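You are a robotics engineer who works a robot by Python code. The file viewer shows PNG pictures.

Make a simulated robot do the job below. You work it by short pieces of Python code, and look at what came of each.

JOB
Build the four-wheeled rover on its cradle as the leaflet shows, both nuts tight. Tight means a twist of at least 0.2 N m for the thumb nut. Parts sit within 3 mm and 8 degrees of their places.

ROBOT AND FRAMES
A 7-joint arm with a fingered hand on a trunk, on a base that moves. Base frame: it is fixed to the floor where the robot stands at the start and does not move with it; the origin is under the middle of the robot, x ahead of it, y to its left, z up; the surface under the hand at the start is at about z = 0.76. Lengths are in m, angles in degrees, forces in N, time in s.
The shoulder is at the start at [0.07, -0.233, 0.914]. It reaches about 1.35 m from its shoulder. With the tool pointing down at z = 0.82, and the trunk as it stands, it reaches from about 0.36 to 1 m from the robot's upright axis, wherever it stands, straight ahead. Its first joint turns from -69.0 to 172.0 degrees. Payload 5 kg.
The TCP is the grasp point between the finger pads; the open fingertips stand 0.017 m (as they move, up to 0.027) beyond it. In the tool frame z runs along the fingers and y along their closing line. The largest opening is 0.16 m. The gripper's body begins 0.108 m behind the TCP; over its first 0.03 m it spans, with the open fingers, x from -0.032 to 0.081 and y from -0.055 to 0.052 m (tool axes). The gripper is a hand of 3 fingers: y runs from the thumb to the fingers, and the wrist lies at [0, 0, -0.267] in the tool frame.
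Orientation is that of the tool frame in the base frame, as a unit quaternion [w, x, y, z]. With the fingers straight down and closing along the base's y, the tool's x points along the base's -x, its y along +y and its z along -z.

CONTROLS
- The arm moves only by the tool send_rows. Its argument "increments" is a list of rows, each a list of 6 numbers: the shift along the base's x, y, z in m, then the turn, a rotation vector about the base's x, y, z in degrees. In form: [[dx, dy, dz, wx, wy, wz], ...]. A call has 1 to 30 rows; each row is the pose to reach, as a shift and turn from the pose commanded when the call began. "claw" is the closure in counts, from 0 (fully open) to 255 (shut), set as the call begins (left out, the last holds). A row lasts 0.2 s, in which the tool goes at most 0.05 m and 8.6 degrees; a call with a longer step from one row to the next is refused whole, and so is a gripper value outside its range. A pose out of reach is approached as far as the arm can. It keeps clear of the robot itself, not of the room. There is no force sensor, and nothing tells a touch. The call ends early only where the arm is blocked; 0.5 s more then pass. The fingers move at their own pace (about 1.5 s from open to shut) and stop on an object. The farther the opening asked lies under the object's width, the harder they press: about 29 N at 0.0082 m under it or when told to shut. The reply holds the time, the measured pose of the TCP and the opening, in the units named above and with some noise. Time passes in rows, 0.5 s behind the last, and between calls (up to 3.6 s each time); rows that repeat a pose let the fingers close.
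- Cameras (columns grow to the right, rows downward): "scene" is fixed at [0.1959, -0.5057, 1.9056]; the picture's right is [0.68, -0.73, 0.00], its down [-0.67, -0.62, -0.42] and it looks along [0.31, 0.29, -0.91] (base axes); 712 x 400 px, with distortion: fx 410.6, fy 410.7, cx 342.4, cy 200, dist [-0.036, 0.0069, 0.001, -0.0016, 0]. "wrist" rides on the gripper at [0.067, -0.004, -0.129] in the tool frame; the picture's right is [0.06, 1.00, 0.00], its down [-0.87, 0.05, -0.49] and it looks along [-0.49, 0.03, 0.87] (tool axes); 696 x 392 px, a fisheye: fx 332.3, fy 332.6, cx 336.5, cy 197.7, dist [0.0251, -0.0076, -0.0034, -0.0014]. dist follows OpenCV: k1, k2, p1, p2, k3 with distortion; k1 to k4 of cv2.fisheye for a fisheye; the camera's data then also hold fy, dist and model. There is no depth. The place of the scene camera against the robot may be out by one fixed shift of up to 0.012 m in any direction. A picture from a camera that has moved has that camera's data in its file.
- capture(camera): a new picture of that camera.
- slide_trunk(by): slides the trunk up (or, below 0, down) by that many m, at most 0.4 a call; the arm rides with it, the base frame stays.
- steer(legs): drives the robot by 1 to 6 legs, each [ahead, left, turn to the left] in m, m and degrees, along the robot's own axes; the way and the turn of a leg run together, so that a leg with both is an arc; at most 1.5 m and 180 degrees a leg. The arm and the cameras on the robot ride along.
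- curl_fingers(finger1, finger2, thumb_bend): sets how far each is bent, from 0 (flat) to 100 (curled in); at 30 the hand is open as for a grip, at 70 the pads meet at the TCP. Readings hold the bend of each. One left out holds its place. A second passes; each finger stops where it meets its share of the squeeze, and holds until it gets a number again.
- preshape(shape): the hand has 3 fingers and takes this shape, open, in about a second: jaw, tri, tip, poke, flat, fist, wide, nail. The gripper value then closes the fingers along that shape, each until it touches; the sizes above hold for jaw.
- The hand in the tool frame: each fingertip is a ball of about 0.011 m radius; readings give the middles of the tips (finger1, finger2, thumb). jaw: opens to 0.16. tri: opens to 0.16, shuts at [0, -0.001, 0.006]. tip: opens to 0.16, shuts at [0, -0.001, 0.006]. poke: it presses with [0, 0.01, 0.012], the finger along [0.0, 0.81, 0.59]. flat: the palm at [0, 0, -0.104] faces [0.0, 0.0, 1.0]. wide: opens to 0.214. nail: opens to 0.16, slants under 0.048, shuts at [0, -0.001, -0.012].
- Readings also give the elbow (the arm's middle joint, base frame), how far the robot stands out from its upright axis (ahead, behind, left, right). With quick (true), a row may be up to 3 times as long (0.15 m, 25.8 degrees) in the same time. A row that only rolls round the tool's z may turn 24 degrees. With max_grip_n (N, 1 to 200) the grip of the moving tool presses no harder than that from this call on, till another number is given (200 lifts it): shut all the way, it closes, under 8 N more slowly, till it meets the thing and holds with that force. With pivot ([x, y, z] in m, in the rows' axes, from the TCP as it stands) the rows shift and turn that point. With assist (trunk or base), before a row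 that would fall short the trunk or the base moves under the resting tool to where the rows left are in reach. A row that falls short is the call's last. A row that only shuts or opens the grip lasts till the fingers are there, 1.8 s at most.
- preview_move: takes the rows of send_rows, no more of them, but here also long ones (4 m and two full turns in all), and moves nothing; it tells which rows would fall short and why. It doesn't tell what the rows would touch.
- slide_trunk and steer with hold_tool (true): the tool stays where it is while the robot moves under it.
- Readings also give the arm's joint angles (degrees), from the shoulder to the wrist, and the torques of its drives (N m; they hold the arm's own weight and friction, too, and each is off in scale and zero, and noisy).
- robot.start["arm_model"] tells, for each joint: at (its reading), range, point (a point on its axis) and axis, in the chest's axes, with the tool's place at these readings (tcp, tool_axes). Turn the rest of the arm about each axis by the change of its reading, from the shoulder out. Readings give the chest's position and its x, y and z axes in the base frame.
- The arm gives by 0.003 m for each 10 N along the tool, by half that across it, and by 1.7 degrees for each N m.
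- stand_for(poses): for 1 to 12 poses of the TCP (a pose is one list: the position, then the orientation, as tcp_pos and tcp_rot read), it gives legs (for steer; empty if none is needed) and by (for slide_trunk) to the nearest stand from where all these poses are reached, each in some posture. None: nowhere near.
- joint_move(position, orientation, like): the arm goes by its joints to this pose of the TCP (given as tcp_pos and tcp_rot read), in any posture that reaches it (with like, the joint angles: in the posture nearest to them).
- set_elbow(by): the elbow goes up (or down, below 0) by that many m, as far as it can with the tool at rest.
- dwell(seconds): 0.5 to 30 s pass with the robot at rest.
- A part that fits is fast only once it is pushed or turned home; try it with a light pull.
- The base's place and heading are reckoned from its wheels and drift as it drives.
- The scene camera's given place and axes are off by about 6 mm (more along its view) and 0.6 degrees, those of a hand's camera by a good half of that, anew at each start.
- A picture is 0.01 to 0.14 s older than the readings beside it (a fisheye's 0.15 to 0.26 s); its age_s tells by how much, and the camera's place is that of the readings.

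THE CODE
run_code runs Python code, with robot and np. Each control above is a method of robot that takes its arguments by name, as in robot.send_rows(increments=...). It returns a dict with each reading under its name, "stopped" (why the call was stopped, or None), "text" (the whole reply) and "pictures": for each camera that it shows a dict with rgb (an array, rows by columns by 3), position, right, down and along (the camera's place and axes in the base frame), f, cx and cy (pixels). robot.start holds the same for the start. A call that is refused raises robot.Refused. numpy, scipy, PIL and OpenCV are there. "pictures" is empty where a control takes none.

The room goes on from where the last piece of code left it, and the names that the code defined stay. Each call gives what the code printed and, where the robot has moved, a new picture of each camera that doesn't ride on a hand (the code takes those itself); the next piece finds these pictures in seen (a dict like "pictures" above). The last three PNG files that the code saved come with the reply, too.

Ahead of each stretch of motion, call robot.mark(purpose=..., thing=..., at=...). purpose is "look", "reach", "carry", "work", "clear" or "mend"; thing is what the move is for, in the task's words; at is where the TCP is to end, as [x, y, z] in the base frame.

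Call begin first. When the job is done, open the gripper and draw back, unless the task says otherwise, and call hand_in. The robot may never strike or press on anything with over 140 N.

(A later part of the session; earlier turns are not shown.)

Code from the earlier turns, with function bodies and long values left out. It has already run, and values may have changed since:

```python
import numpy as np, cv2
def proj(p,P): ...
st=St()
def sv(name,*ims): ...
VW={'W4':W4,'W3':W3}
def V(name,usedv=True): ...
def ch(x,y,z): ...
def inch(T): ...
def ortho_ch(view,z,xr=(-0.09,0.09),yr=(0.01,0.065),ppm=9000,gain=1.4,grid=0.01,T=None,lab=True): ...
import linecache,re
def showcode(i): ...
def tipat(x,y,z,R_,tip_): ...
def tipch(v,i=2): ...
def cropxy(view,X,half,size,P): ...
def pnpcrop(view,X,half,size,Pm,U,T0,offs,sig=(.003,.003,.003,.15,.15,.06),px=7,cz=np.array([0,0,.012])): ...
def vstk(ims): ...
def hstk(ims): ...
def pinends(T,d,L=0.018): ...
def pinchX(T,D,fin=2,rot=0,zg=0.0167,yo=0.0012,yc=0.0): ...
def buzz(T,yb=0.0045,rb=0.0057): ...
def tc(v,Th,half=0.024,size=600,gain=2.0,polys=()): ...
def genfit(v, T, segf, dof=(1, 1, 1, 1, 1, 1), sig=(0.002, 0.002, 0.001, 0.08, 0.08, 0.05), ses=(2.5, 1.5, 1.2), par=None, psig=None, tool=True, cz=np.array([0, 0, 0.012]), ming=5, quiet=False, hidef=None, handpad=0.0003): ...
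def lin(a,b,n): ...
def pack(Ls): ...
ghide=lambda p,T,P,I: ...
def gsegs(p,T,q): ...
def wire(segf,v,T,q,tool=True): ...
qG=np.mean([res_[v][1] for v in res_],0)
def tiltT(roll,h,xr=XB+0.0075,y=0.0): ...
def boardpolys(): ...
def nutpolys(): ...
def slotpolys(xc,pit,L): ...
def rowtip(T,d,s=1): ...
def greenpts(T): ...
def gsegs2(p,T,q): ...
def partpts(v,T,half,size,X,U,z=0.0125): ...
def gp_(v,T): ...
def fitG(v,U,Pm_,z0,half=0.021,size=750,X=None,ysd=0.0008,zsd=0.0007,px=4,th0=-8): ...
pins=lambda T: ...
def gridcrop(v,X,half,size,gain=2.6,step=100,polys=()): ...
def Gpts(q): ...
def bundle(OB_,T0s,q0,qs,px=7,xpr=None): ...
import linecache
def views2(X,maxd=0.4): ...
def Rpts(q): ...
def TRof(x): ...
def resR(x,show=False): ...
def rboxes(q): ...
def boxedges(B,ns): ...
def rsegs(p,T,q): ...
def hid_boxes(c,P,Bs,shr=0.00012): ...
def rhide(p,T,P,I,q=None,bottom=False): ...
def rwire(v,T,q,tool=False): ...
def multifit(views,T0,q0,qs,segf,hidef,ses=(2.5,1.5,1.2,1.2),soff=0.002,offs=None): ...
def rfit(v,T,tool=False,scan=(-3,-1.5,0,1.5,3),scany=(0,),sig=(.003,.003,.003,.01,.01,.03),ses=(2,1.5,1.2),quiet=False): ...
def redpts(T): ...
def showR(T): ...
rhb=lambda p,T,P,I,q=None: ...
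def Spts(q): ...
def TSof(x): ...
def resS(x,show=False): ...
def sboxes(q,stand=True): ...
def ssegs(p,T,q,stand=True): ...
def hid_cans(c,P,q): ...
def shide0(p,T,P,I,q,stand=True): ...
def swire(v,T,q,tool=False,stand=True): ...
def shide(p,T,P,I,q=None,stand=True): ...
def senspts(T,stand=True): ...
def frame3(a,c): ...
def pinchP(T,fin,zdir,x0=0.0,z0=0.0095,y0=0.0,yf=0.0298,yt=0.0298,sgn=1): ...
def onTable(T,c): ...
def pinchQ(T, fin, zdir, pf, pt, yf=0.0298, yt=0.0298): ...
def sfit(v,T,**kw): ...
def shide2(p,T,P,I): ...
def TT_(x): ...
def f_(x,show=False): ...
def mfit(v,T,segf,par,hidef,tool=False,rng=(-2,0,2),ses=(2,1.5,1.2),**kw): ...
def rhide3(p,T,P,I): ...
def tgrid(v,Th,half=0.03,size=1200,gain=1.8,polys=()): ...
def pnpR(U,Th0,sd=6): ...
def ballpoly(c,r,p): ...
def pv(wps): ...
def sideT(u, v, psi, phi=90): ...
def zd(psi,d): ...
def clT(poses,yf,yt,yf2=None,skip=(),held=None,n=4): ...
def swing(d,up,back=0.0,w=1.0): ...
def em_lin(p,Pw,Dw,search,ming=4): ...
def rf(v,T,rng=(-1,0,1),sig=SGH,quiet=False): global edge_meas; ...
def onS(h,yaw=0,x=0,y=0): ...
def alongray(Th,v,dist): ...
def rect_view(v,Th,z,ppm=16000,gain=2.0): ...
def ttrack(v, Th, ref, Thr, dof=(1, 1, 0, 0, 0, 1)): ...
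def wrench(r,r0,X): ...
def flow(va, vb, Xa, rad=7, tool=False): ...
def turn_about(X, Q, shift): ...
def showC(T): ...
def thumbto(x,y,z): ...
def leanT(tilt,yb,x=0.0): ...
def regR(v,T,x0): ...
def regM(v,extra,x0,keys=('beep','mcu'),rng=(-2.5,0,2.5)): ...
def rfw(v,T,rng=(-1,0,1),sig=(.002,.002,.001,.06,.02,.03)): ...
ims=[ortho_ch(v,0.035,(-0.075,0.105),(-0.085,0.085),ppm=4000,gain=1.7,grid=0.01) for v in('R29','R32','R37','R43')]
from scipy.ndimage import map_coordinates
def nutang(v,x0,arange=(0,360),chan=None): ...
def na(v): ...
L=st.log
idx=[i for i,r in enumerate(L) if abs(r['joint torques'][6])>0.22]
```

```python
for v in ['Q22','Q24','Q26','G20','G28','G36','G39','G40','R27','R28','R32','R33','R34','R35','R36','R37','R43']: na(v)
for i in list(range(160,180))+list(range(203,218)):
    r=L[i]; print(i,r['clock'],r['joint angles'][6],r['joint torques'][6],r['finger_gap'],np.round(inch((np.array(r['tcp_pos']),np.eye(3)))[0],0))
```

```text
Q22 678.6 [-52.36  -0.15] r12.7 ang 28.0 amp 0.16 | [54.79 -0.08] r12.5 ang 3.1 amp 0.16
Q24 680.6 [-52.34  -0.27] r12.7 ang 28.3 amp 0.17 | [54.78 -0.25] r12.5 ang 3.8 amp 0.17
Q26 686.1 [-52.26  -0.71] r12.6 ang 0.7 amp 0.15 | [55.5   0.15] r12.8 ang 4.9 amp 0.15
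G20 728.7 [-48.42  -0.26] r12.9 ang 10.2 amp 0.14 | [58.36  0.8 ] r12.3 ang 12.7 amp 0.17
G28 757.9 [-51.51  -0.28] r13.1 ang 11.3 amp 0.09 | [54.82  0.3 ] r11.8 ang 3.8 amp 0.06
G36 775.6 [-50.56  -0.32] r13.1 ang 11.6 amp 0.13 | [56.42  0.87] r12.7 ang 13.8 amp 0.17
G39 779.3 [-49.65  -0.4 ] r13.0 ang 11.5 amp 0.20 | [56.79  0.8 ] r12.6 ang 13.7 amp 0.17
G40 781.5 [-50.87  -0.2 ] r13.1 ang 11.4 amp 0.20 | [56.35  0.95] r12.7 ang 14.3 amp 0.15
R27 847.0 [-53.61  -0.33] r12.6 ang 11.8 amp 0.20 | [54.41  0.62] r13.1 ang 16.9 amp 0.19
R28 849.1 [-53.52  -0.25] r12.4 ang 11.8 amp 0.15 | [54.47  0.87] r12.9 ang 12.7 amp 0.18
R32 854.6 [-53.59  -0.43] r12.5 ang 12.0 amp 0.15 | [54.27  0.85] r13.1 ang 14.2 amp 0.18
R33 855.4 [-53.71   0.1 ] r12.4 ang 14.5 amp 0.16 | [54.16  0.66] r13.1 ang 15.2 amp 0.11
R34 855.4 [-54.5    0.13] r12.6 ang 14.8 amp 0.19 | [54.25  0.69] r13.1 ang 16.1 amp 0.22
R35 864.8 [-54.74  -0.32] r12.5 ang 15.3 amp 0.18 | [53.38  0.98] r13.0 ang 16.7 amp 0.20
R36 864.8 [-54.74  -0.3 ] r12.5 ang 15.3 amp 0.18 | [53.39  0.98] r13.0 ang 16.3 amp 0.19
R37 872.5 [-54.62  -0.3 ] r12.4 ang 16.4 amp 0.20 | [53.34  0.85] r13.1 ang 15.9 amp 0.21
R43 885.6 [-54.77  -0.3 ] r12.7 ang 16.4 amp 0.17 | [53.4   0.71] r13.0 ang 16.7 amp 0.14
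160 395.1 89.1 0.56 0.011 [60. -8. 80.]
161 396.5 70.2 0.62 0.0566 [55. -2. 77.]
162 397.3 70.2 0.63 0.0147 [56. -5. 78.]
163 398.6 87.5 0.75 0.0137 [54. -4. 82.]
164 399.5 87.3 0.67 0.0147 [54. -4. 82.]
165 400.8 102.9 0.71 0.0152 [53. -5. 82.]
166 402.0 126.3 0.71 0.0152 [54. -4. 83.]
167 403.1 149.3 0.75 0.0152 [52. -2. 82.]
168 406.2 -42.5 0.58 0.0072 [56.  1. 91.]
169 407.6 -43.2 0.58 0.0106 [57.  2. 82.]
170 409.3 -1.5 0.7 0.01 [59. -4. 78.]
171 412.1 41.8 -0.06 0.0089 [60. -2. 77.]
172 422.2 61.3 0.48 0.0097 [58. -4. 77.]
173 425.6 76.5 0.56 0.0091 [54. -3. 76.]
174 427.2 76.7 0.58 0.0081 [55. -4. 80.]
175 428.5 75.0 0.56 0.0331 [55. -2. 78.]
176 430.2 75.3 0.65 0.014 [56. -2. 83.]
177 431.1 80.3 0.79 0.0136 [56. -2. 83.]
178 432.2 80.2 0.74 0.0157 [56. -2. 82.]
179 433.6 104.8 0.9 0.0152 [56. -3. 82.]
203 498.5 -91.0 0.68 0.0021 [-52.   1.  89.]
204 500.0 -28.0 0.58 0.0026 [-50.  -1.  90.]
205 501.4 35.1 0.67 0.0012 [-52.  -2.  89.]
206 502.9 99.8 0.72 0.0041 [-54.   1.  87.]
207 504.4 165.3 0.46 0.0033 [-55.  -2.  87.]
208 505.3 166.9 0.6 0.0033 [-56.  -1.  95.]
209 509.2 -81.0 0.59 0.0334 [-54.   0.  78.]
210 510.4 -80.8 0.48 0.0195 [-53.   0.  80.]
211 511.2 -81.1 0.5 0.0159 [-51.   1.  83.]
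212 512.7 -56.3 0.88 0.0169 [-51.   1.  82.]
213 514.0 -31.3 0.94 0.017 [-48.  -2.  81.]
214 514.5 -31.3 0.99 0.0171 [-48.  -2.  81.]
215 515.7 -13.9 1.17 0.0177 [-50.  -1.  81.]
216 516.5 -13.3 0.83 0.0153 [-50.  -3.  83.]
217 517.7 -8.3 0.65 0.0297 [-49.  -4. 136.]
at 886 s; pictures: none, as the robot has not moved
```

```python
vs=[k for k in VW if 'rd' in VW[k] and 'clock' in VW[k]['rd'] and 428<=VW[k]['rd']['clock']<=730 and VW[k].get('model','')==VW['R43'].get('model','')]
print(len(vs),[ (k,VW[k]['rd']['clock']) for k in vs])
for i in list(range(179,186)):
    r=L[i]; print(i,r['clock'],r['joint angles'][6],r['joint torques'][6],r['finger_gap'],np.round(inch((np.array(r['tcp_pos']),np.eye(3)))[0],0))
```

```text
161 [('A1', 563.5), ('A2', 565.3), ('A3', 566.3), ('P1', 520.5), ('P2', 524.7), ('G1', 693.9), ('G2', 696.1), ('G3', 696.8), ('G4', 698.1), ('G5', 700.3), ('G6', 702.3), ('M33', 428.5), ('M33_raw', 428.5), ('M34', 430.2), ('M34_raw', 430.2), ('M35', 431.1), ('M35_raw', 431.1), ('M36', 433.6), ('M36_raw', 433.6), ('M37', 435.2), ('M37_raw', 435.2), ('M38', 436.2), ('M38_raw', 436.2), ('N0', 440.4), ('N1', 442.1), ('N2', 445.9), ('N3', 452.9), ('N4', 454.3), ('N5', 456.0), ('N6', 457.1), ('N6_raw', 457.1), ('N7', 460.8), ('N7_raw', 460.8), ('N8', 463.2), ('N8_raw', 463.2), ('N9', 465.8), ('N9_raw', 465.8), ('N10', 470.2), ('N11', 474.4), ('N10_raw', 470.2), ('N11_raw', 474.4), ('N12', 479.0), ('N13', 483.4), ('N12_raw', 479.0), ('N13_raw', 483.4), ('N14', 487.5), ('N15', 492.4), ('N14_raw', 487.5), ('N15_raw', 492.4), ('N16', 496.6), ('N17', 504.4), ('N16_raw', 496.6), ('N17_raw', 504.4), ('N18', 509.2), ('N18_raw', 509.2), ('N19', 510.4), ('N19_raw', 510.4), ('N20', 512.7), ('N20_raw', 512.7), ('N21', 514.0), ('N21_raw', 514.0), ('N22', 515.7), ('N22_raw',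 515.7), ('P0', 518.2), ('P3', 526.2), ('P4', 527.8), ('P5', 529.9), ('WC1', 535.6), ('WC2', 537.4), ('WC3', 539.3), ('WC4', 540.4), ('WC5', 541.9), ('WC6', 543.5), ('WC7', 545.2), ('WC8', 546.8), ('WC9', 548.0), ('WC10', 549.8), ('WC11', 551.9), ('WC12', 554.0), ('WC13', 555.4), ('WC14', 556.3), ('WC15', 557.6), ('WA1', 571.5), ('WA2', 572.9), ('WA3', 574.7), ('WA4', 576.4), ('WA5', 577.8), ('WA6', 579.5), ('B7', 585.7), ('B8', 588.2), ('B9', 589.3), ('WB1', 594.5), ('WB2', 596.1), ('WB3', 597.9), ('WB4', 599.7), ('WB5', 601.0), ('WB6', 602.4), ('WD1', 613.0), ('WD2', 615.5), ('WD3', 616.9), ('WD4', 618.0), ('WD5', 619.3), ('WD6', 625.2), ('WD7', 626.6), ('WD6c', 625.2), ('WD8', 628.5), ('WD9', 630.7), ('WD10', 632.5), ('WD11', 634.1), ('Q1', 640.6), ('Q2', 642.4), ('Q3', 644.3), ('Q4', 645.9), ('Q5', 649.9), ('Q5b', 649.9), ('Q6', 653.8), ('Q7', 655.5), ('Q8', 656.1), ('Q9', 657.3), ('Q10', 658.5), ('Q11', 659.9), ('Q12', 662.4), ('Q13', 662.4), ('Q14', 663.5), ('Q15', 667.6), ('Q16', 669.1), ('Q17', 670.7), ('Q17b', 670.7), ('Q18', 671.9), ('Q19', 673.5), ('Q20', 675.2), ('Q21', 677.1), ('Q21b', 677.1), ('Q22', 678.6), ('Q23', 679.9), ('Q24', 680.6), ('Q25', 684.1), ('Q26', 686.1), ('G7', 706.0), ('G8', 707.6), ('G9', 709.0), ('G10', 710.0), ('G11', 711.2), ('G12', 713.0), ('G13', 715.2), ('G14', 717.2), ('G15', 718.8), ('G16', 720.6), ('G17', 721.8), ('G18', 725.7), ('G19', 727.4), ('G20', 728.7), ('G21', 728.7), ('G22', 728.7), ('tmp0', 728.7), ('tmp1', 728.7), ('tmp2', 728.7), ('tmp3', 728.7), ('tmp4', 728.7), ('tmp5', 728.7), ('G23', 728.7)]
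179 433.6 104.8 0.9 0.0152 [56. -3. 82.]
180 435.2 130.6 1.06 0.0151 [54. -3. 83.]
181 436.2 132.5 0.54 0.0122 [51. -4. 95.]
182 440.4 48.1 0.54 0.0398 [440. 238.  12.]
183 442.1 50.8 0.59 0.0403 [437. 238. -20.]
184 442.8 50.9 0.65 0.0392 [438. 236. -20.]
185 443.7 50.8 0.59 0.019 [437. 236. -21.]
at 886 s; pictures: none, as the robot has not moved
```

```python
for v in ['M35','M36','M37','M38','N0','N10','N14','N17','N18','N19','N20','N21','N22','P0','P1','Q5','Q15','Q16','Q17','Q18','Q19','Q20','Q21','Q22','Q23','Q24','Q25','Q26','G7','G8','G9','G10','G11','G12','G13','G14','G15','G16','G17','G18','G19','G20']:
    na(v)
ims=[ortho_ch(v,0.0707,(-0.075,-0.031),(-0.022,0.022),ppm=8000,gain=1.0,grid=0.01) for v in('N18','N19','N20','N21','N22','P0','Q5','Q15')]
sv('a.png',vstk([hstk(ims[:4]),hstk(ims[4:])]))
ims=[ortho_ch(v,0.0707,(0.033,0.077),(-0.022,0.022),ppm=8000,gain=1.0,grid=0.01) for v in('M35','M36','M37','M38','N17','P0','Q5','Q15')]
sv('b.png',vstk([hstk(ims[:4]),hstk(ims[4:])]))
```

```text
M35 431.1 [-53.   0.] r0.0 ang 0.0 amp 0.00 | [53.99 -0.68] r13.4 ang 17.6 amp 0.28
M36 433.6 [-53.   0.] r0.0 ang 0.0 amp 0.00 | [53.88 -2.03] r13.6 ang 25.0 amp 0.30
M37 435.2 [-56.82   0.95] r13.2 ang 18.0 amp 0.33 | [53.9  -1.08] r13.4 ang 22.3 amp 0.48
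M38 436.2 [-52.1   -1.82] r13.2 ang 21.8 amp 0.54 | [50.12  0.94] r13.5 ang 29.1 amp 0.21
N0 440.4 [-51.96  -0.31] r14.1 ang 16.6 amp 0.30 | [54.8  0. ] r0.0 ang 0.0 amp 0.00
N10 470.2 [-53.43  -1.3 ] r13.5 ang 19.3 amp 0.33 | [54.91 -0.34] r13.0 ang 2.0 amp 0.12
N14 487.5 [-53.11  -0.17] r13.1 ang 2.6 amp 0.30 | [54.95 -0.34] r13.0 ang 1.7 amp 0.14
N17 504.4 [-54.49  -1.31] r13.5 ang 4.3 amp 0.32 | [54.07  2.21] r13.2 ang 3.8 amp 0.18
N18 509.2 [-52.65  -0.35] r12.7 ang 19.1 amp 0.14 | [54.8  0. ] r0.0 ang 0.0 amp 0.00
N19 510.4 [-52.66   0.  ] r12.3 ang 20.6 amp 0.11 | [54.8  0. ] r0.0 ang 0.0 amp 0.00
N20 512.7 [-51.82  -0.44] r13.2 ang 3.5 amp 0.02 | [54.8  0. ] r0.0 ang 0.0 amp 0.00
N21 514.0 [-52.42  -1.58] r12.9 ang 22.9 amp 0.48 | [54.68 -0.24] r12.6 ang 2.9 amp 0.16
N22 515.7 [-50.69   0.31] r13.1 ang 10.7 amp 0.45 | [54.68 -0.22] r12.7 ang 3.5 amp 0.12
P0 518.2 [-53.11  -0.33] r12.7 ang 27.4 amp 0.14 | [54.68 -0.38] r12.8 ang 2.6 amp 0.18
P1 520.5 [-53.   0.] r0.0 ang 0.0 amp 0.00 | [54.8  0. ] r0.0 ang 0.0 amp 0.00
Q5 649.9 [-51.9    0.37] r12.7 ang 28.3 amp 0.15 | [58.07  0.78] r13.3 ang 3.8 amp 0.14
Q15 667.6 [-52.43   0.1 ] r12.6 ang 28.1 amp 0.15 | [55.44  0.17] r12.8 ang 3.5 amp 0.16
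Q16 669.1 [-5.24e+01  4.00e-02] r12.6 ang 28.3 amp 0.17 | [ 5.559e+01 -2.000e-02] r13.0 ang 3.3 amp 0.16
Q17 670.7 [-52.3    0.09] r12.6 ang 27.5 amp 0.15 | [55.59  0.1 ] r12.8 ang 3.5 amp 0.19
Q18 671.9 [-52.35   0.08] r12.6 ang 27.3 amp 0.16 | [55.52  0.07] r12.8 ang 3.5 amp 0.15
Q19 673.5 [-5.237e+01  2.000e-02] r12.6 ang 27.8 amp 0.15 | [55.51  0.09] r12.8 ang 3.7 amp 0.15
Q20 675.2 [-52.74  -0.41] r12.4 ang 29.3 amp 0.14 | [54.68 -0.07] r12.5 ang 3.4 amp 0.14
Q21 677.1 [-52.37  -0.14] r12.7 ang 28.7 amp 0.17 | [54.74 -0.06] r12.4 ang 3.5 amp 0.15
Q22 678.6 [-52.36  -0.15] r12.7 ang 28.0 amp 0.16 | [54.79 -0.08] r12.5 ang 3.1 amp 0.16
Q23 679.9 [-52.43  -0.16] r12.7 ang 28.2 amp 0.16 | [54.81 -0.16] r12.5 ang 4.0 amp 0.16
Q24 680.6 [-52.34  -0.27] r12.7 ang 28.3 amp 0.17 | [54.78 -0.25] r12.5 ang 3.8 amp 0.17
Q25 684.1 [-52.29  -0.7 ] r12.6 ang 28.5 amp 0.15 | [55.49  0.08] r12.8 ang 3.7 amp 0.17
Q26 686.1 [-52.26  -0.71] r12.6 ang 0.7 amp 0.15 | [55.5   0.15] r12.8 ang 4.9 amp 0.15
G7 706.0 [-52.58   0.07] r14.0 ang 22.6 amp 0.41 | [56.2  -0.82] r11.9 ang 17.5 amp 0.12
G8 707.6 [-51.62  -0.99] r13.4 ang 14.2 amp 0.33 | [56.43 -0.41] r12.7 ang 22.8 amp 0.51
G9 709.0 [-54.26  -0.  ] r12.2 ang 16.2 amp 0.42 | [56.51  1.83] r13.8 ang 4.0 amp 0.28
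G10 710.0 [-53.47  -0.91] r12.8 ang 3.8 amp 0.45 | [57.46  2.08] r13.9 ang 1.5 amp 0.25
G11 711.2 [-54.45  -0.43] r13.3 ang 6.9 amp 0.28 | [57.25  1.46] r13.1 ang 21.6 amp 0.37
G12 713.0 [-51.02   0.68] r13.5 ang 26.4 amp 0.30 | [56.57  0.81] r12.3 ang 10.6 amp 0.18
G13 715.2 [-52.86  -2.19] r12.7 ang 9.4 amp 0.34 | [56.3   0.47] r12.6 ang 11.1 amp 0.17
G14 717.2 [-53.54  -1.86] r12.8 ang 12.5 amp 0.40 | [56.74  0.43] r12.5 ang 10.6 amp 0.12
G15 718.8 [-52.03   0.81] r12.8 ang 19.1 amp 0.40 | [56.56  0.56] r12.5 ang 10.6 amp 0.17
G16 720.6 [-53.94  -0.96] r12.8 ang 18.7 amp 0.21 | [56.43  0.47] r12.5 ang 10.6 amp 0.15
G17 721.8 [-53.3   -1.89] r12.2 ang 19.8 amp 0.33 | [56.53  0.5 ] r12.6 ang 11.3 amp 0.17
G18 725.7 [-51.38  -0.31] r13.0 ang 11.1 amp 0.09 | [55.98  0.77] r12.5 ang 11.7 amp 0.13
G19 727.4 [-51.04  -0.31] r13.0 ang 9.1 amp 0.08 | [56.72  0.6 ] r12.4 ang 11.6 amp 0.15
G20 728.7 [-48.42  -0.26] r12.9 ang 10.2 amp 0.14 | [58.36  0.8 ] r12.3 ang 12.7 amp 0.17
at 886 s; pictures: a.png, b.png
```

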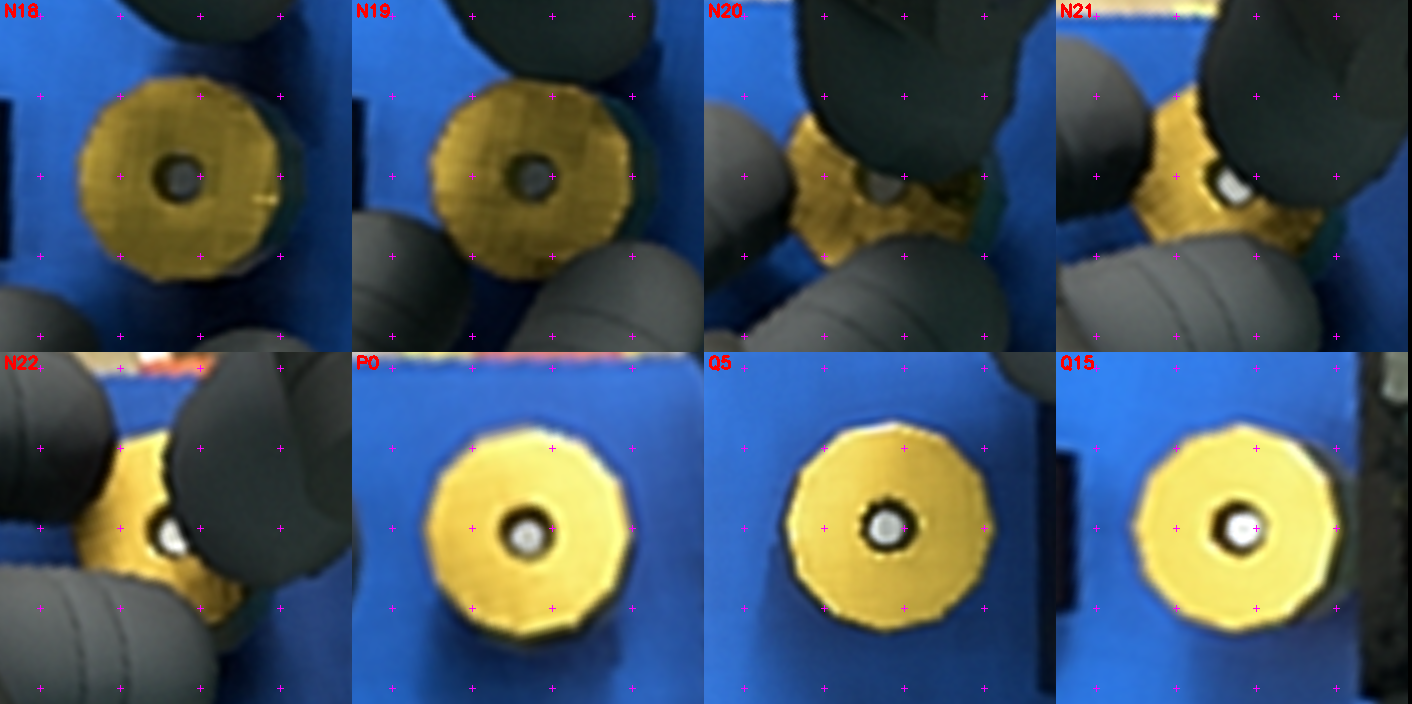

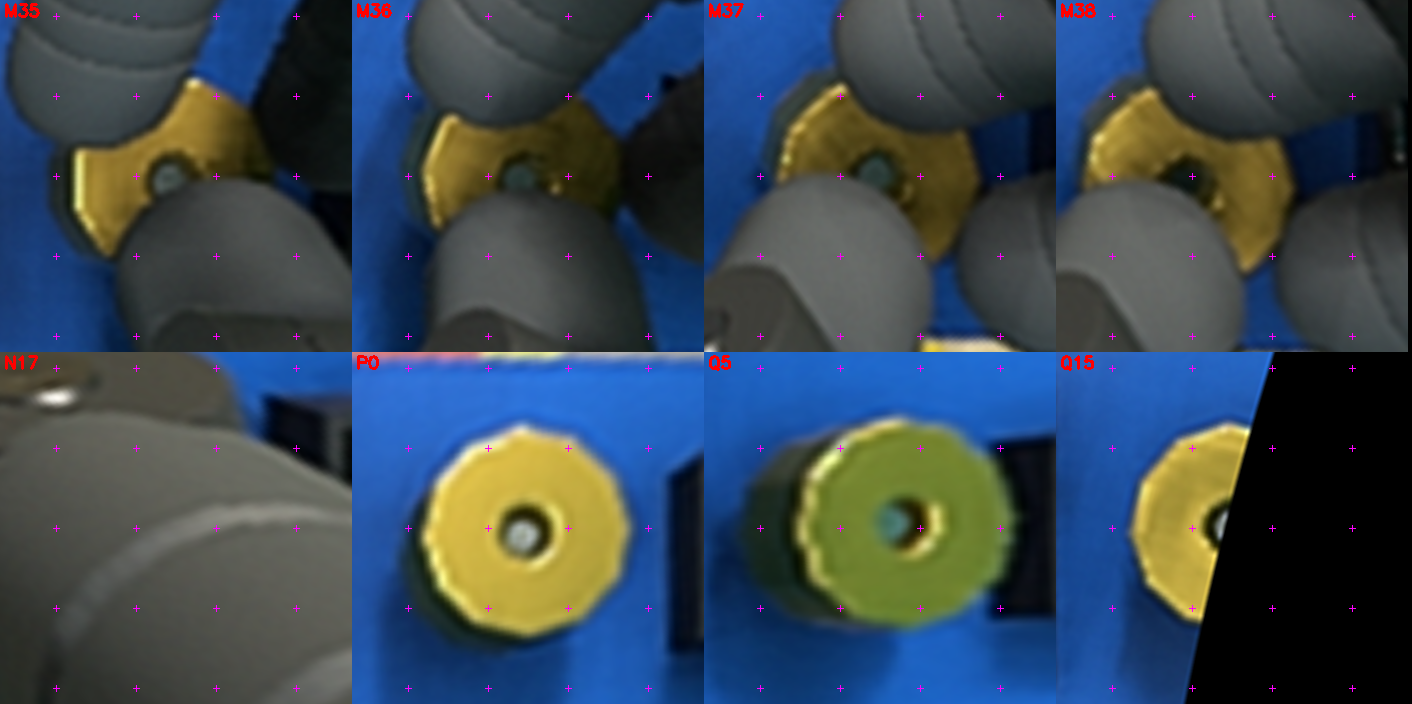

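```python
def findcode(rx,lo=0,hi=566):
    out=[]
    for i in range(lo,hi):
        v=linecache.cache.get('code%d'%i)
        if v and len(v)>2 and re.search(rx,''.join(v[2])): out.append(i)
    return out
ims=[]
for v in('N18','N19','N20','N21','N22','P0','Q5','Q15'):
    im=ortho_ch(v,0.0707,(-0.068,-0.038),(-0.015,0.015),ppm=12000,gain=1.0,grid=0.1,lab=False).astype(float)[...,0]
    hp=cv2.GaussianBlur(im,(0,0),2.5)-cv2.GaussianBlur(im,(0,0),14); g=np.clip(128+hp*16,0,255).astype(np.uint8); g=np.dstack([g]*3).copy(); cv2.putText(g,v,(4,16),0,0.55,(255,0,0),2); ims.append(g)
sv('a.png',vstk([hstk(ims[:4]),hstk(ims[4:])]))
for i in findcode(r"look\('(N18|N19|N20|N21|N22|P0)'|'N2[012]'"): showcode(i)
```

```text
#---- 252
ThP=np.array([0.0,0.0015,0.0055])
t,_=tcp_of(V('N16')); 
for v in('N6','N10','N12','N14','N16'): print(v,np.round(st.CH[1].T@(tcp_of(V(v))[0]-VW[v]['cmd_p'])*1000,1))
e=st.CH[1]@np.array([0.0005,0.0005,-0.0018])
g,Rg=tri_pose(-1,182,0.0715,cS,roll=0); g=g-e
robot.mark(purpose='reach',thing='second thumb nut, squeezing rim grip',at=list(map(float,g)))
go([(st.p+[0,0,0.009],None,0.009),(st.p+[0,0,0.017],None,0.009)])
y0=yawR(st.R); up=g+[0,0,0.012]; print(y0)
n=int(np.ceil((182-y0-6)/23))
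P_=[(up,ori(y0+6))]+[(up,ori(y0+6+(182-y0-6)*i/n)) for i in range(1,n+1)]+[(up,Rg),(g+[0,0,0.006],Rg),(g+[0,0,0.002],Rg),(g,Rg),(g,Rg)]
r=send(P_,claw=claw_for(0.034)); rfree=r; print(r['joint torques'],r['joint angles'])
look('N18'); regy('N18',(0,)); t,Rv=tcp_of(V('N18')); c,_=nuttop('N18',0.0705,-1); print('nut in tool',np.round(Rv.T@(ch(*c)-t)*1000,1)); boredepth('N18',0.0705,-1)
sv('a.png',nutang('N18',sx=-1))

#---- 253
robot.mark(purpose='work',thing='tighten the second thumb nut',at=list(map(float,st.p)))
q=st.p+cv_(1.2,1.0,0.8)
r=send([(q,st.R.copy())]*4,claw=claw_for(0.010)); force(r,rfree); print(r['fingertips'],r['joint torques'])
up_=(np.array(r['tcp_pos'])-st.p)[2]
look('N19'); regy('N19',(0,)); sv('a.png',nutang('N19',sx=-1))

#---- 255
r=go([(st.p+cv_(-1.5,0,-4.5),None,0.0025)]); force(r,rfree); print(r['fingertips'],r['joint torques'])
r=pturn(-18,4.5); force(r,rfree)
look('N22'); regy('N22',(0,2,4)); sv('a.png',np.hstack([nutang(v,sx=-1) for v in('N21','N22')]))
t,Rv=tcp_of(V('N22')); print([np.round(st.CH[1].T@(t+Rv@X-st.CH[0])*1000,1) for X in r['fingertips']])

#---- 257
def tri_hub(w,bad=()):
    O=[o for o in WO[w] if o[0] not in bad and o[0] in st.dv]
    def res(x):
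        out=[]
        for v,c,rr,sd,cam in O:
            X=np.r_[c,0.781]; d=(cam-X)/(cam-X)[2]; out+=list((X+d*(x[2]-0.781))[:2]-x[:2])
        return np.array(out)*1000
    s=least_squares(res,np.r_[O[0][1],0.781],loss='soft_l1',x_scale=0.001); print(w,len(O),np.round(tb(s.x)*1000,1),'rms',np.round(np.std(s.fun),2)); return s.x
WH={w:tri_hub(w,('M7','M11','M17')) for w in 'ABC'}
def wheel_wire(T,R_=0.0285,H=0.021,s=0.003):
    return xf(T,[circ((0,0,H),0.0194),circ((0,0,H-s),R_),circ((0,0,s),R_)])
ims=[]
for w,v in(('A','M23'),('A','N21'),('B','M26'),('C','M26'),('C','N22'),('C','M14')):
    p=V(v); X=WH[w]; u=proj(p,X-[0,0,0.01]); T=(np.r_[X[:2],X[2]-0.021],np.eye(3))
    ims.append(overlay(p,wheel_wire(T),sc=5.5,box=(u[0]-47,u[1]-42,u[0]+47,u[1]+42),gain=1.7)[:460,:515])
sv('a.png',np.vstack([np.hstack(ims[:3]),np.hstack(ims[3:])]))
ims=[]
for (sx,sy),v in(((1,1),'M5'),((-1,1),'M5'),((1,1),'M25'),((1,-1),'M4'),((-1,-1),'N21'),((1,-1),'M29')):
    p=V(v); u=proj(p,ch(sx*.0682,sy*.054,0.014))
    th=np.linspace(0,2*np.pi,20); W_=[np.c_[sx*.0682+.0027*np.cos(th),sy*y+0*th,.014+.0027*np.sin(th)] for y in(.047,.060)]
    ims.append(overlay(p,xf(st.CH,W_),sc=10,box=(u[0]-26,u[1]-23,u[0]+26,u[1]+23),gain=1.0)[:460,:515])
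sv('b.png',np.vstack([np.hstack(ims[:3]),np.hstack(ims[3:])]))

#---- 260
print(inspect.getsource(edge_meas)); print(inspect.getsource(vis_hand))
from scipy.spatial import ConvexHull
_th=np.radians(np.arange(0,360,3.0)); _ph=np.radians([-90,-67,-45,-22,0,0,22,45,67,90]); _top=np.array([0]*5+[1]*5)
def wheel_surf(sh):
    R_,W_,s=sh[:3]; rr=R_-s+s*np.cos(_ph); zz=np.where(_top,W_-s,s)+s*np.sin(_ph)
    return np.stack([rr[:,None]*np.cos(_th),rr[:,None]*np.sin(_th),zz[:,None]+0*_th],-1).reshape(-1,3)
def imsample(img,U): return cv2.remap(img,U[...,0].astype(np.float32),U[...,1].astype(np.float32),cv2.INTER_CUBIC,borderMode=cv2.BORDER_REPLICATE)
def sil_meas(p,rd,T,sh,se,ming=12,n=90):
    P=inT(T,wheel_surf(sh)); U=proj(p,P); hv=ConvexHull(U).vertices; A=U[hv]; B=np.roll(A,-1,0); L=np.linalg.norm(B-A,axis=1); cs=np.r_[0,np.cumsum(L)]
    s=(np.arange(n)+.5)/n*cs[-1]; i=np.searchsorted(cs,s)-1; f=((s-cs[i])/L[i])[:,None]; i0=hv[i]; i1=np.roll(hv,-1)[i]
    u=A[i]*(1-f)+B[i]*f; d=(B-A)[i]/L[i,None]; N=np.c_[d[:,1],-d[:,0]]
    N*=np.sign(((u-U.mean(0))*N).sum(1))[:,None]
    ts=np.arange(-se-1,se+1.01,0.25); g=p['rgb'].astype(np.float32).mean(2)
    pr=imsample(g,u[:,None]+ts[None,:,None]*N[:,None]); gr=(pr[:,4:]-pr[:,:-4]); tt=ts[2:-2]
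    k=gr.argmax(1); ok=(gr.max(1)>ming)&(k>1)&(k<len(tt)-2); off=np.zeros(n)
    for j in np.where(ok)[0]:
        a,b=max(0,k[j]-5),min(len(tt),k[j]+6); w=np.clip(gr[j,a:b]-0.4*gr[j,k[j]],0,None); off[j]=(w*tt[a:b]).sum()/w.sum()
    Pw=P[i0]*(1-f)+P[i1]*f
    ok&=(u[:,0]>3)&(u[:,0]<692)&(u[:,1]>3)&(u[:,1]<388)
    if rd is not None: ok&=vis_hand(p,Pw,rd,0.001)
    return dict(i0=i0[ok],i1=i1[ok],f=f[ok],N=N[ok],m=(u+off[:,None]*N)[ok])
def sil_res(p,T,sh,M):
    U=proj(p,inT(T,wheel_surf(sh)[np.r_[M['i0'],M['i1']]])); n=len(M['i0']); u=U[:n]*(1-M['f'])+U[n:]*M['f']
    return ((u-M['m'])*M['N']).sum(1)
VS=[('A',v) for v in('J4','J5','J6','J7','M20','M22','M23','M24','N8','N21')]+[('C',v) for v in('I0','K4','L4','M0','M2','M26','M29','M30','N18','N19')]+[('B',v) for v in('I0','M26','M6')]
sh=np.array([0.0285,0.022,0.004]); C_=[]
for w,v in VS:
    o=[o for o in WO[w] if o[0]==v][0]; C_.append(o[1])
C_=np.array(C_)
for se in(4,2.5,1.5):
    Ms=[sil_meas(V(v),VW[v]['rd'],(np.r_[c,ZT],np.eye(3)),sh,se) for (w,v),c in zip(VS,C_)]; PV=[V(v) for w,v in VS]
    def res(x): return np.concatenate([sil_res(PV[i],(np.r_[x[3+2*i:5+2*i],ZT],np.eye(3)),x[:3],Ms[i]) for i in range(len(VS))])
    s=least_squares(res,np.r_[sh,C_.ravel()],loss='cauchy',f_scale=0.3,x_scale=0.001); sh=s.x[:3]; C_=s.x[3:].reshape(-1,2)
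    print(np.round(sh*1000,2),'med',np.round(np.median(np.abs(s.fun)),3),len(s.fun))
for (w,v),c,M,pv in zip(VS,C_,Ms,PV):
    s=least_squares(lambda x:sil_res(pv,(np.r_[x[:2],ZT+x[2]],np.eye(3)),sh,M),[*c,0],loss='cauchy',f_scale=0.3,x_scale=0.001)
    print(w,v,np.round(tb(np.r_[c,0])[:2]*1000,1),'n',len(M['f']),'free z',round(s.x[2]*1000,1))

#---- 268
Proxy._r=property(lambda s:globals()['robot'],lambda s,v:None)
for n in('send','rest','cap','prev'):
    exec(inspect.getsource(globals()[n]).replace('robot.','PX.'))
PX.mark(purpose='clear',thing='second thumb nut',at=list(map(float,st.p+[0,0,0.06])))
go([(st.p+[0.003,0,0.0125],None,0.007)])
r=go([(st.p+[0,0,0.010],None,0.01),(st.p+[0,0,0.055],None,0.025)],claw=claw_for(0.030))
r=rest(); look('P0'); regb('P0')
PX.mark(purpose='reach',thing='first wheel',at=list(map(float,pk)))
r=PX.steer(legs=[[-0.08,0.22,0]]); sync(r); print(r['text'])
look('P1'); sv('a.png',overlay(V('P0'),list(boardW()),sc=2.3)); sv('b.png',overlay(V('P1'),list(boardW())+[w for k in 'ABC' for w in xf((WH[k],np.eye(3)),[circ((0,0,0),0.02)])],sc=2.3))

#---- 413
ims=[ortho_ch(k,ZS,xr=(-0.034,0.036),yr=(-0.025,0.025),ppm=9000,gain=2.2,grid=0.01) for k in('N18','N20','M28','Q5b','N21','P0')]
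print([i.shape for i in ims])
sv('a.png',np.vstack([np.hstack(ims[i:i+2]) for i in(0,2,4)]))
at 886 s; pictures: a.png
```

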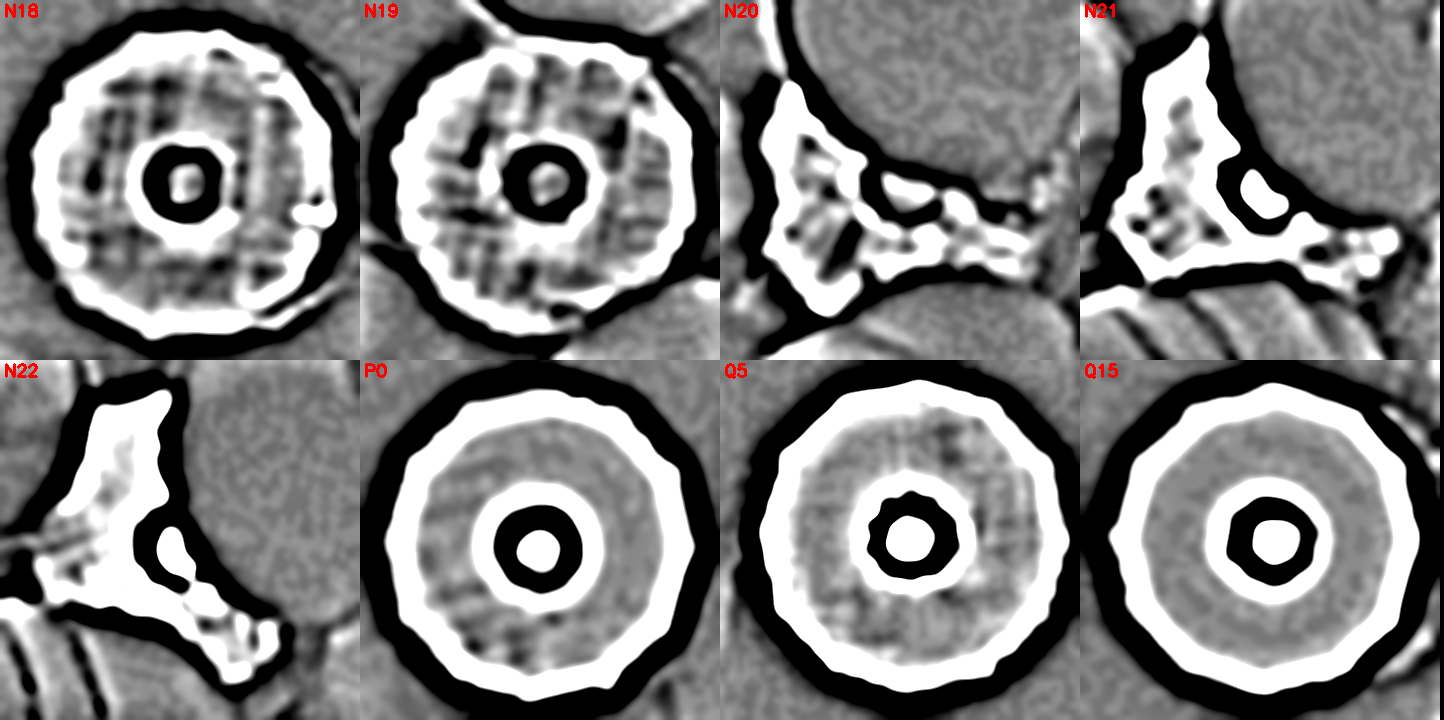

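```python
nutang2=nutang
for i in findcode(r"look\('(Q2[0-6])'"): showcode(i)
```

```text
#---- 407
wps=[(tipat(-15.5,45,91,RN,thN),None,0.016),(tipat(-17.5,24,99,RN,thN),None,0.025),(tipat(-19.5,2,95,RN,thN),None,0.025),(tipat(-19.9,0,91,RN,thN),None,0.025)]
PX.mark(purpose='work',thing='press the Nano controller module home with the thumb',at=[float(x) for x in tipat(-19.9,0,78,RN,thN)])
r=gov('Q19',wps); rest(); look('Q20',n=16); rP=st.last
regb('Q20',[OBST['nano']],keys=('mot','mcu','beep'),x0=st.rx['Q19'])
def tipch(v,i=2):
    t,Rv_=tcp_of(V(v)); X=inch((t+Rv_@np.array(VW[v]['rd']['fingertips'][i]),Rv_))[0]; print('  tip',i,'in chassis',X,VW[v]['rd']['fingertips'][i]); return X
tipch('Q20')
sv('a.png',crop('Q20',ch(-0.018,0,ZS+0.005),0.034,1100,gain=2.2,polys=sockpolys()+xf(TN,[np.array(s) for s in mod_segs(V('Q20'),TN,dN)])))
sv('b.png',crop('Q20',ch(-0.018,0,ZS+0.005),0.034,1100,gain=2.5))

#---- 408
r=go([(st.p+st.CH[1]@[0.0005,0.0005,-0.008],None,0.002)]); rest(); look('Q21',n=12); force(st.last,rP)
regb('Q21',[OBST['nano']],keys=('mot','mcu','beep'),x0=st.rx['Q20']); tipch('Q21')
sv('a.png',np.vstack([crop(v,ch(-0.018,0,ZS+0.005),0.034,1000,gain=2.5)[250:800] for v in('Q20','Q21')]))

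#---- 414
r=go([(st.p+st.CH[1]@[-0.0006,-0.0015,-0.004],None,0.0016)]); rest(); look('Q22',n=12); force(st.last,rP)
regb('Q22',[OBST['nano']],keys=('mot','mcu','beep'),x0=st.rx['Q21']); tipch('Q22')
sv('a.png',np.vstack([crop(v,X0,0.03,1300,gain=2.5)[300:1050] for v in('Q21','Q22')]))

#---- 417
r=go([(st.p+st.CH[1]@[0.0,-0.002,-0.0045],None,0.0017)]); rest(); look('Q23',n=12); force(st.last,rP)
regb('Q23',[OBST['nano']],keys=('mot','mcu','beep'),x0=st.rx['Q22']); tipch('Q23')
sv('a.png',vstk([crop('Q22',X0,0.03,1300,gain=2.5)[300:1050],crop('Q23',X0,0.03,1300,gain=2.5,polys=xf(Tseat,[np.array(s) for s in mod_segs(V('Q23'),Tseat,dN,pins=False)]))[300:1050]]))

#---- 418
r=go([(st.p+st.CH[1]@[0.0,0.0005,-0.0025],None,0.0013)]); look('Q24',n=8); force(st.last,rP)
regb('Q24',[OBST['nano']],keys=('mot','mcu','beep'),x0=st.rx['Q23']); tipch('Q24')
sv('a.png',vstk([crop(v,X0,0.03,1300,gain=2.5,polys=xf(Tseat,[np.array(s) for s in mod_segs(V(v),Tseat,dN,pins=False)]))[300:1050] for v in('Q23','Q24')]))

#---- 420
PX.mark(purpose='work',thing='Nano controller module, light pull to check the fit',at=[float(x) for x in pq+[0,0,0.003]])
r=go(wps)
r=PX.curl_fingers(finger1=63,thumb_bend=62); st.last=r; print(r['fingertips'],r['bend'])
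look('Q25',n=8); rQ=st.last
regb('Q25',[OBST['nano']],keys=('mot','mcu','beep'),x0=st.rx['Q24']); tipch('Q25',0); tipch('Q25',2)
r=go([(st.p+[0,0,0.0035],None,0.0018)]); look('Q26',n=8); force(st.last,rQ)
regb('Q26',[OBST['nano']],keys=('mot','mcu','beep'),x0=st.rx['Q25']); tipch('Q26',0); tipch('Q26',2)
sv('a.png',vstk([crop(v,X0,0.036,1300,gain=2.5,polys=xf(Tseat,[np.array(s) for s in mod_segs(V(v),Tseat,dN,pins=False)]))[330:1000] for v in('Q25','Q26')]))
at 886 s; pictures: none, as the robot has not moved
```

```python
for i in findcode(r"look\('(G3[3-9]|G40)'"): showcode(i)
print(qG); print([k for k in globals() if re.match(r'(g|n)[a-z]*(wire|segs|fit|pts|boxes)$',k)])
```

```text
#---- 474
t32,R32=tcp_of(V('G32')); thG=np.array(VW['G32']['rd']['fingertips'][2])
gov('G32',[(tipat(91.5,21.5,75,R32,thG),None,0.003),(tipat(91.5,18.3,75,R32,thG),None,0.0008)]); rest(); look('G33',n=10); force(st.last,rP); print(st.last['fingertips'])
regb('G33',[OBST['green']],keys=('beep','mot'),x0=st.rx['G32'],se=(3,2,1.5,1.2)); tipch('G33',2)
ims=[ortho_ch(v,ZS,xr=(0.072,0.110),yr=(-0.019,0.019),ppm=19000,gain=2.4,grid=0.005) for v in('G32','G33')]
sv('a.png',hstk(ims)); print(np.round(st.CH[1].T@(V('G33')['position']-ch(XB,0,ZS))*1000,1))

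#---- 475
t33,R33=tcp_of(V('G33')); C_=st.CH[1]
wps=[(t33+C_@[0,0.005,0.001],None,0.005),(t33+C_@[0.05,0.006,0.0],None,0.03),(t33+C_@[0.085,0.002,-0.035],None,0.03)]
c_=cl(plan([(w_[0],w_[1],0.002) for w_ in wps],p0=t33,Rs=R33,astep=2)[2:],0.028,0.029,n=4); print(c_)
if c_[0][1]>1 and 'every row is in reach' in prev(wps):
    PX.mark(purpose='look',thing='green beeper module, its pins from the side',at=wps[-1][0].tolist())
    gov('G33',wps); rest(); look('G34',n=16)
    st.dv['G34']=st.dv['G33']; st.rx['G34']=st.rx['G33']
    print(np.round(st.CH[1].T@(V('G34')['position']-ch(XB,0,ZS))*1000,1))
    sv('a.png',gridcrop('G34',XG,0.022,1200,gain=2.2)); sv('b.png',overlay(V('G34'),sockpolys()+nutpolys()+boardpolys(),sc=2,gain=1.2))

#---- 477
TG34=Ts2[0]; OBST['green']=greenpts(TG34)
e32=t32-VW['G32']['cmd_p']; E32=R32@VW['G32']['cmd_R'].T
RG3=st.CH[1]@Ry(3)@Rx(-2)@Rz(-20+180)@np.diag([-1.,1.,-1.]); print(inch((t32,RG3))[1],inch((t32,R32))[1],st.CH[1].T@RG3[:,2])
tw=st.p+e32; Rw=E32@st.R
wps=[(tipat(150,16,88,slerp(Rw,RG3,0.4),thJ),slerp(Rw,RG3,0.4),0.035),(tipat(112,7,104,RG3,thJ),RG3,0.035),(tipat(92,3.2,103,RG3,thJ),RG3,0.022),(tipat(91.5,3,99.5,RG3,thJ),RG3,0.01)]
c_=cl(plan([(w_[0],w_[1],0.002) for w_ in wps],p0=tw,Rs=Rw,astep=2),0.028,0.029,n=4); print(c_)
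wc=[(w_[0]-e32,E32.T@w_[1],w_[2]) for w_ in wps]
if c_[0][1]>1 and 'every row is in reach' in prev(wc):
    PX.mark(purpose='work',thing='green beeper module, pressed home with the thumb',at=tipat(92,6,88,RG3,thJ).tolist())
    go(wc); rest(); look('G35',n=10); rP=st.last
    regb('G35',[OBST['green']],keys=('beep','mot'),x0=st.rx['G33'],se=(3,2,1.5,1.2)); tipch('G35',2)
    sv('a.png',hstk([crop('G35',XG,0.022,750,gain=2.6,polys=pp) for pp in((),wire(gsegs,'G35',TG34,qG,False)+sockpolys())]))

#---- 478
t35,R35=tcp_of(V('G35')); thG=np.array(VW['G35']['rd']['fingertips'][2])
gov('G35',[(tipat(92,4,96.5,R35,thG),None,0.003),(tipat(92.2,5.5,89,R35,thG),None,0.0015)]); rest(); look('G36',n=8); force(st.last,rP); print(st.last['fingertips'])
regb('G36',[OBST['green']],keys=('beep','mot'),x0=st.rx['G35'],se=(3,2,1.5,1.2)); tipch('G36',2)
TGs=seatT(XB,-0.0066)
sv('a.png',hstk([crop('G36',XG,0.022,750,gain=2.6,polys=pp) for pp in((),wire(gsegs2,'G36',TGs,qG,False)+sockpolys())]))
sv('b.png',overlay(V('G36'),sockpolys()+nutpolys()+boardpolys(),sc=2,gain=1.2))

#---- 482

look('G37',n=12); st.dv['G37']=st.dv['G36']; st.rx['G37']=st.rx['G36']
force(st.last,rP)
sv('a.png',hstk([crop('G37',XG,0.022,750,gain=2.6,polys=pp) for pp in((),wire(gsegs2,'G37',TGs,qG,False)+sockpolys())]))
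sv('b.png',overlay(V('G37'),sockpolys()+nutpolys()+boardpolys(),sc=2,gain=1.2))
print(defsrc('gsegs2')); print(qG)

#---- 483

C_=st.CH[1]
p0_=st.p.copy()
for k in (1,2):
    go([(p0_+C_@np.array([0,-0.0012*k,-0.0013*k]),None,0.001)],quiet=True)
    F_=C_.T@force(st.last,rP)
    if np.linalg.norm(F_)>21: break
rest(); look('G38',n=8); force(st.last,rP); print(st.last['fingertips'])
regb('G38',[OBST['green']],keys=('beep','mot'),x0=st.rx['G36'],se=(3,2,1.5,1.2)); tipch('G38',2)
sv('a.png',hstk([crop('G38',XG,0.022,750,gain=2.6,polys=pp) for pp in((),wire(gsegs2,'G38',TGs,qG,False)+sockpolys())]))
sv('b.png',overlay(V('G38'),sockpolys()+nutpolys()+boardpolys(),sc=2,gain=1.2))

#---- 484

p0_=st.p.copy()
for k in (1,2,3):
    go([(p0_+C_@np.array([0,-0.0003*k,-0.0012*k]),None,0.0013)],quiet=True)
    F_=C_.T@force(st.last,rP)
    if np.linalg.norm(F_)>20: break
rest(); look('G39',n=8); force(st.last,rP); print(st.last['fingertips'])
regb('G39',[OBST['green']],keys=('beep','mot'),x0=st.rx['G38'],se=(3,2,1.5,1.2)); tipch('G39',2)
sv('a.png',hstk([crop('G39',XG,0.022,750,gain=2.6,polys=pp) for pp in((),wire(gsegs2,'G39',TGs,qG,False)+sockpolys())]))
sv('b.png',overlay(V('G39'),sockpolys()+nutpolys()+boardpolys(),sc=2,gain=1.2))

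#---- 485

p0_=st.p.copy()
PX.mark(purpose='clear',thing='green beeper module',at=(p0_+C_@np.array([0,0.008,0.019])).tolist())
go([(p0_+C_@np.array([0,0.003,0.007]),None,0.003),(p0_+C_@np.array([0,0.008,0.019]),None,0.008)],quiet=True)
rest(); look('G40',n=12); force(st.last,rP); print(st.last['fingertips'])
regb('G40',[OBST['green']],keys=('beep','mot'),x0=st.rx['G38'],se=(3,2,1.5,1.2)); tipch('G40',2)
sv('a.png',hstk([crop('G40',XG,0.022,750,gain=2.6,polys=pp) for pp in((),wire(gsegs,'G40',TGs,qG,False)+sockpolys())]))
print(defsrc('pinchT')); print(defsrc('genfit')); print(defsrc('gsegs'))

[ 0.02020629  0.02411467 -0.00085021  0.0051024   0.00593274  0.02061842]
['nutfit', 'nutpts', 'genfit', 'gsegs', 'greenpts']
at 886 s; pictures: none, as the robot has not moved
```

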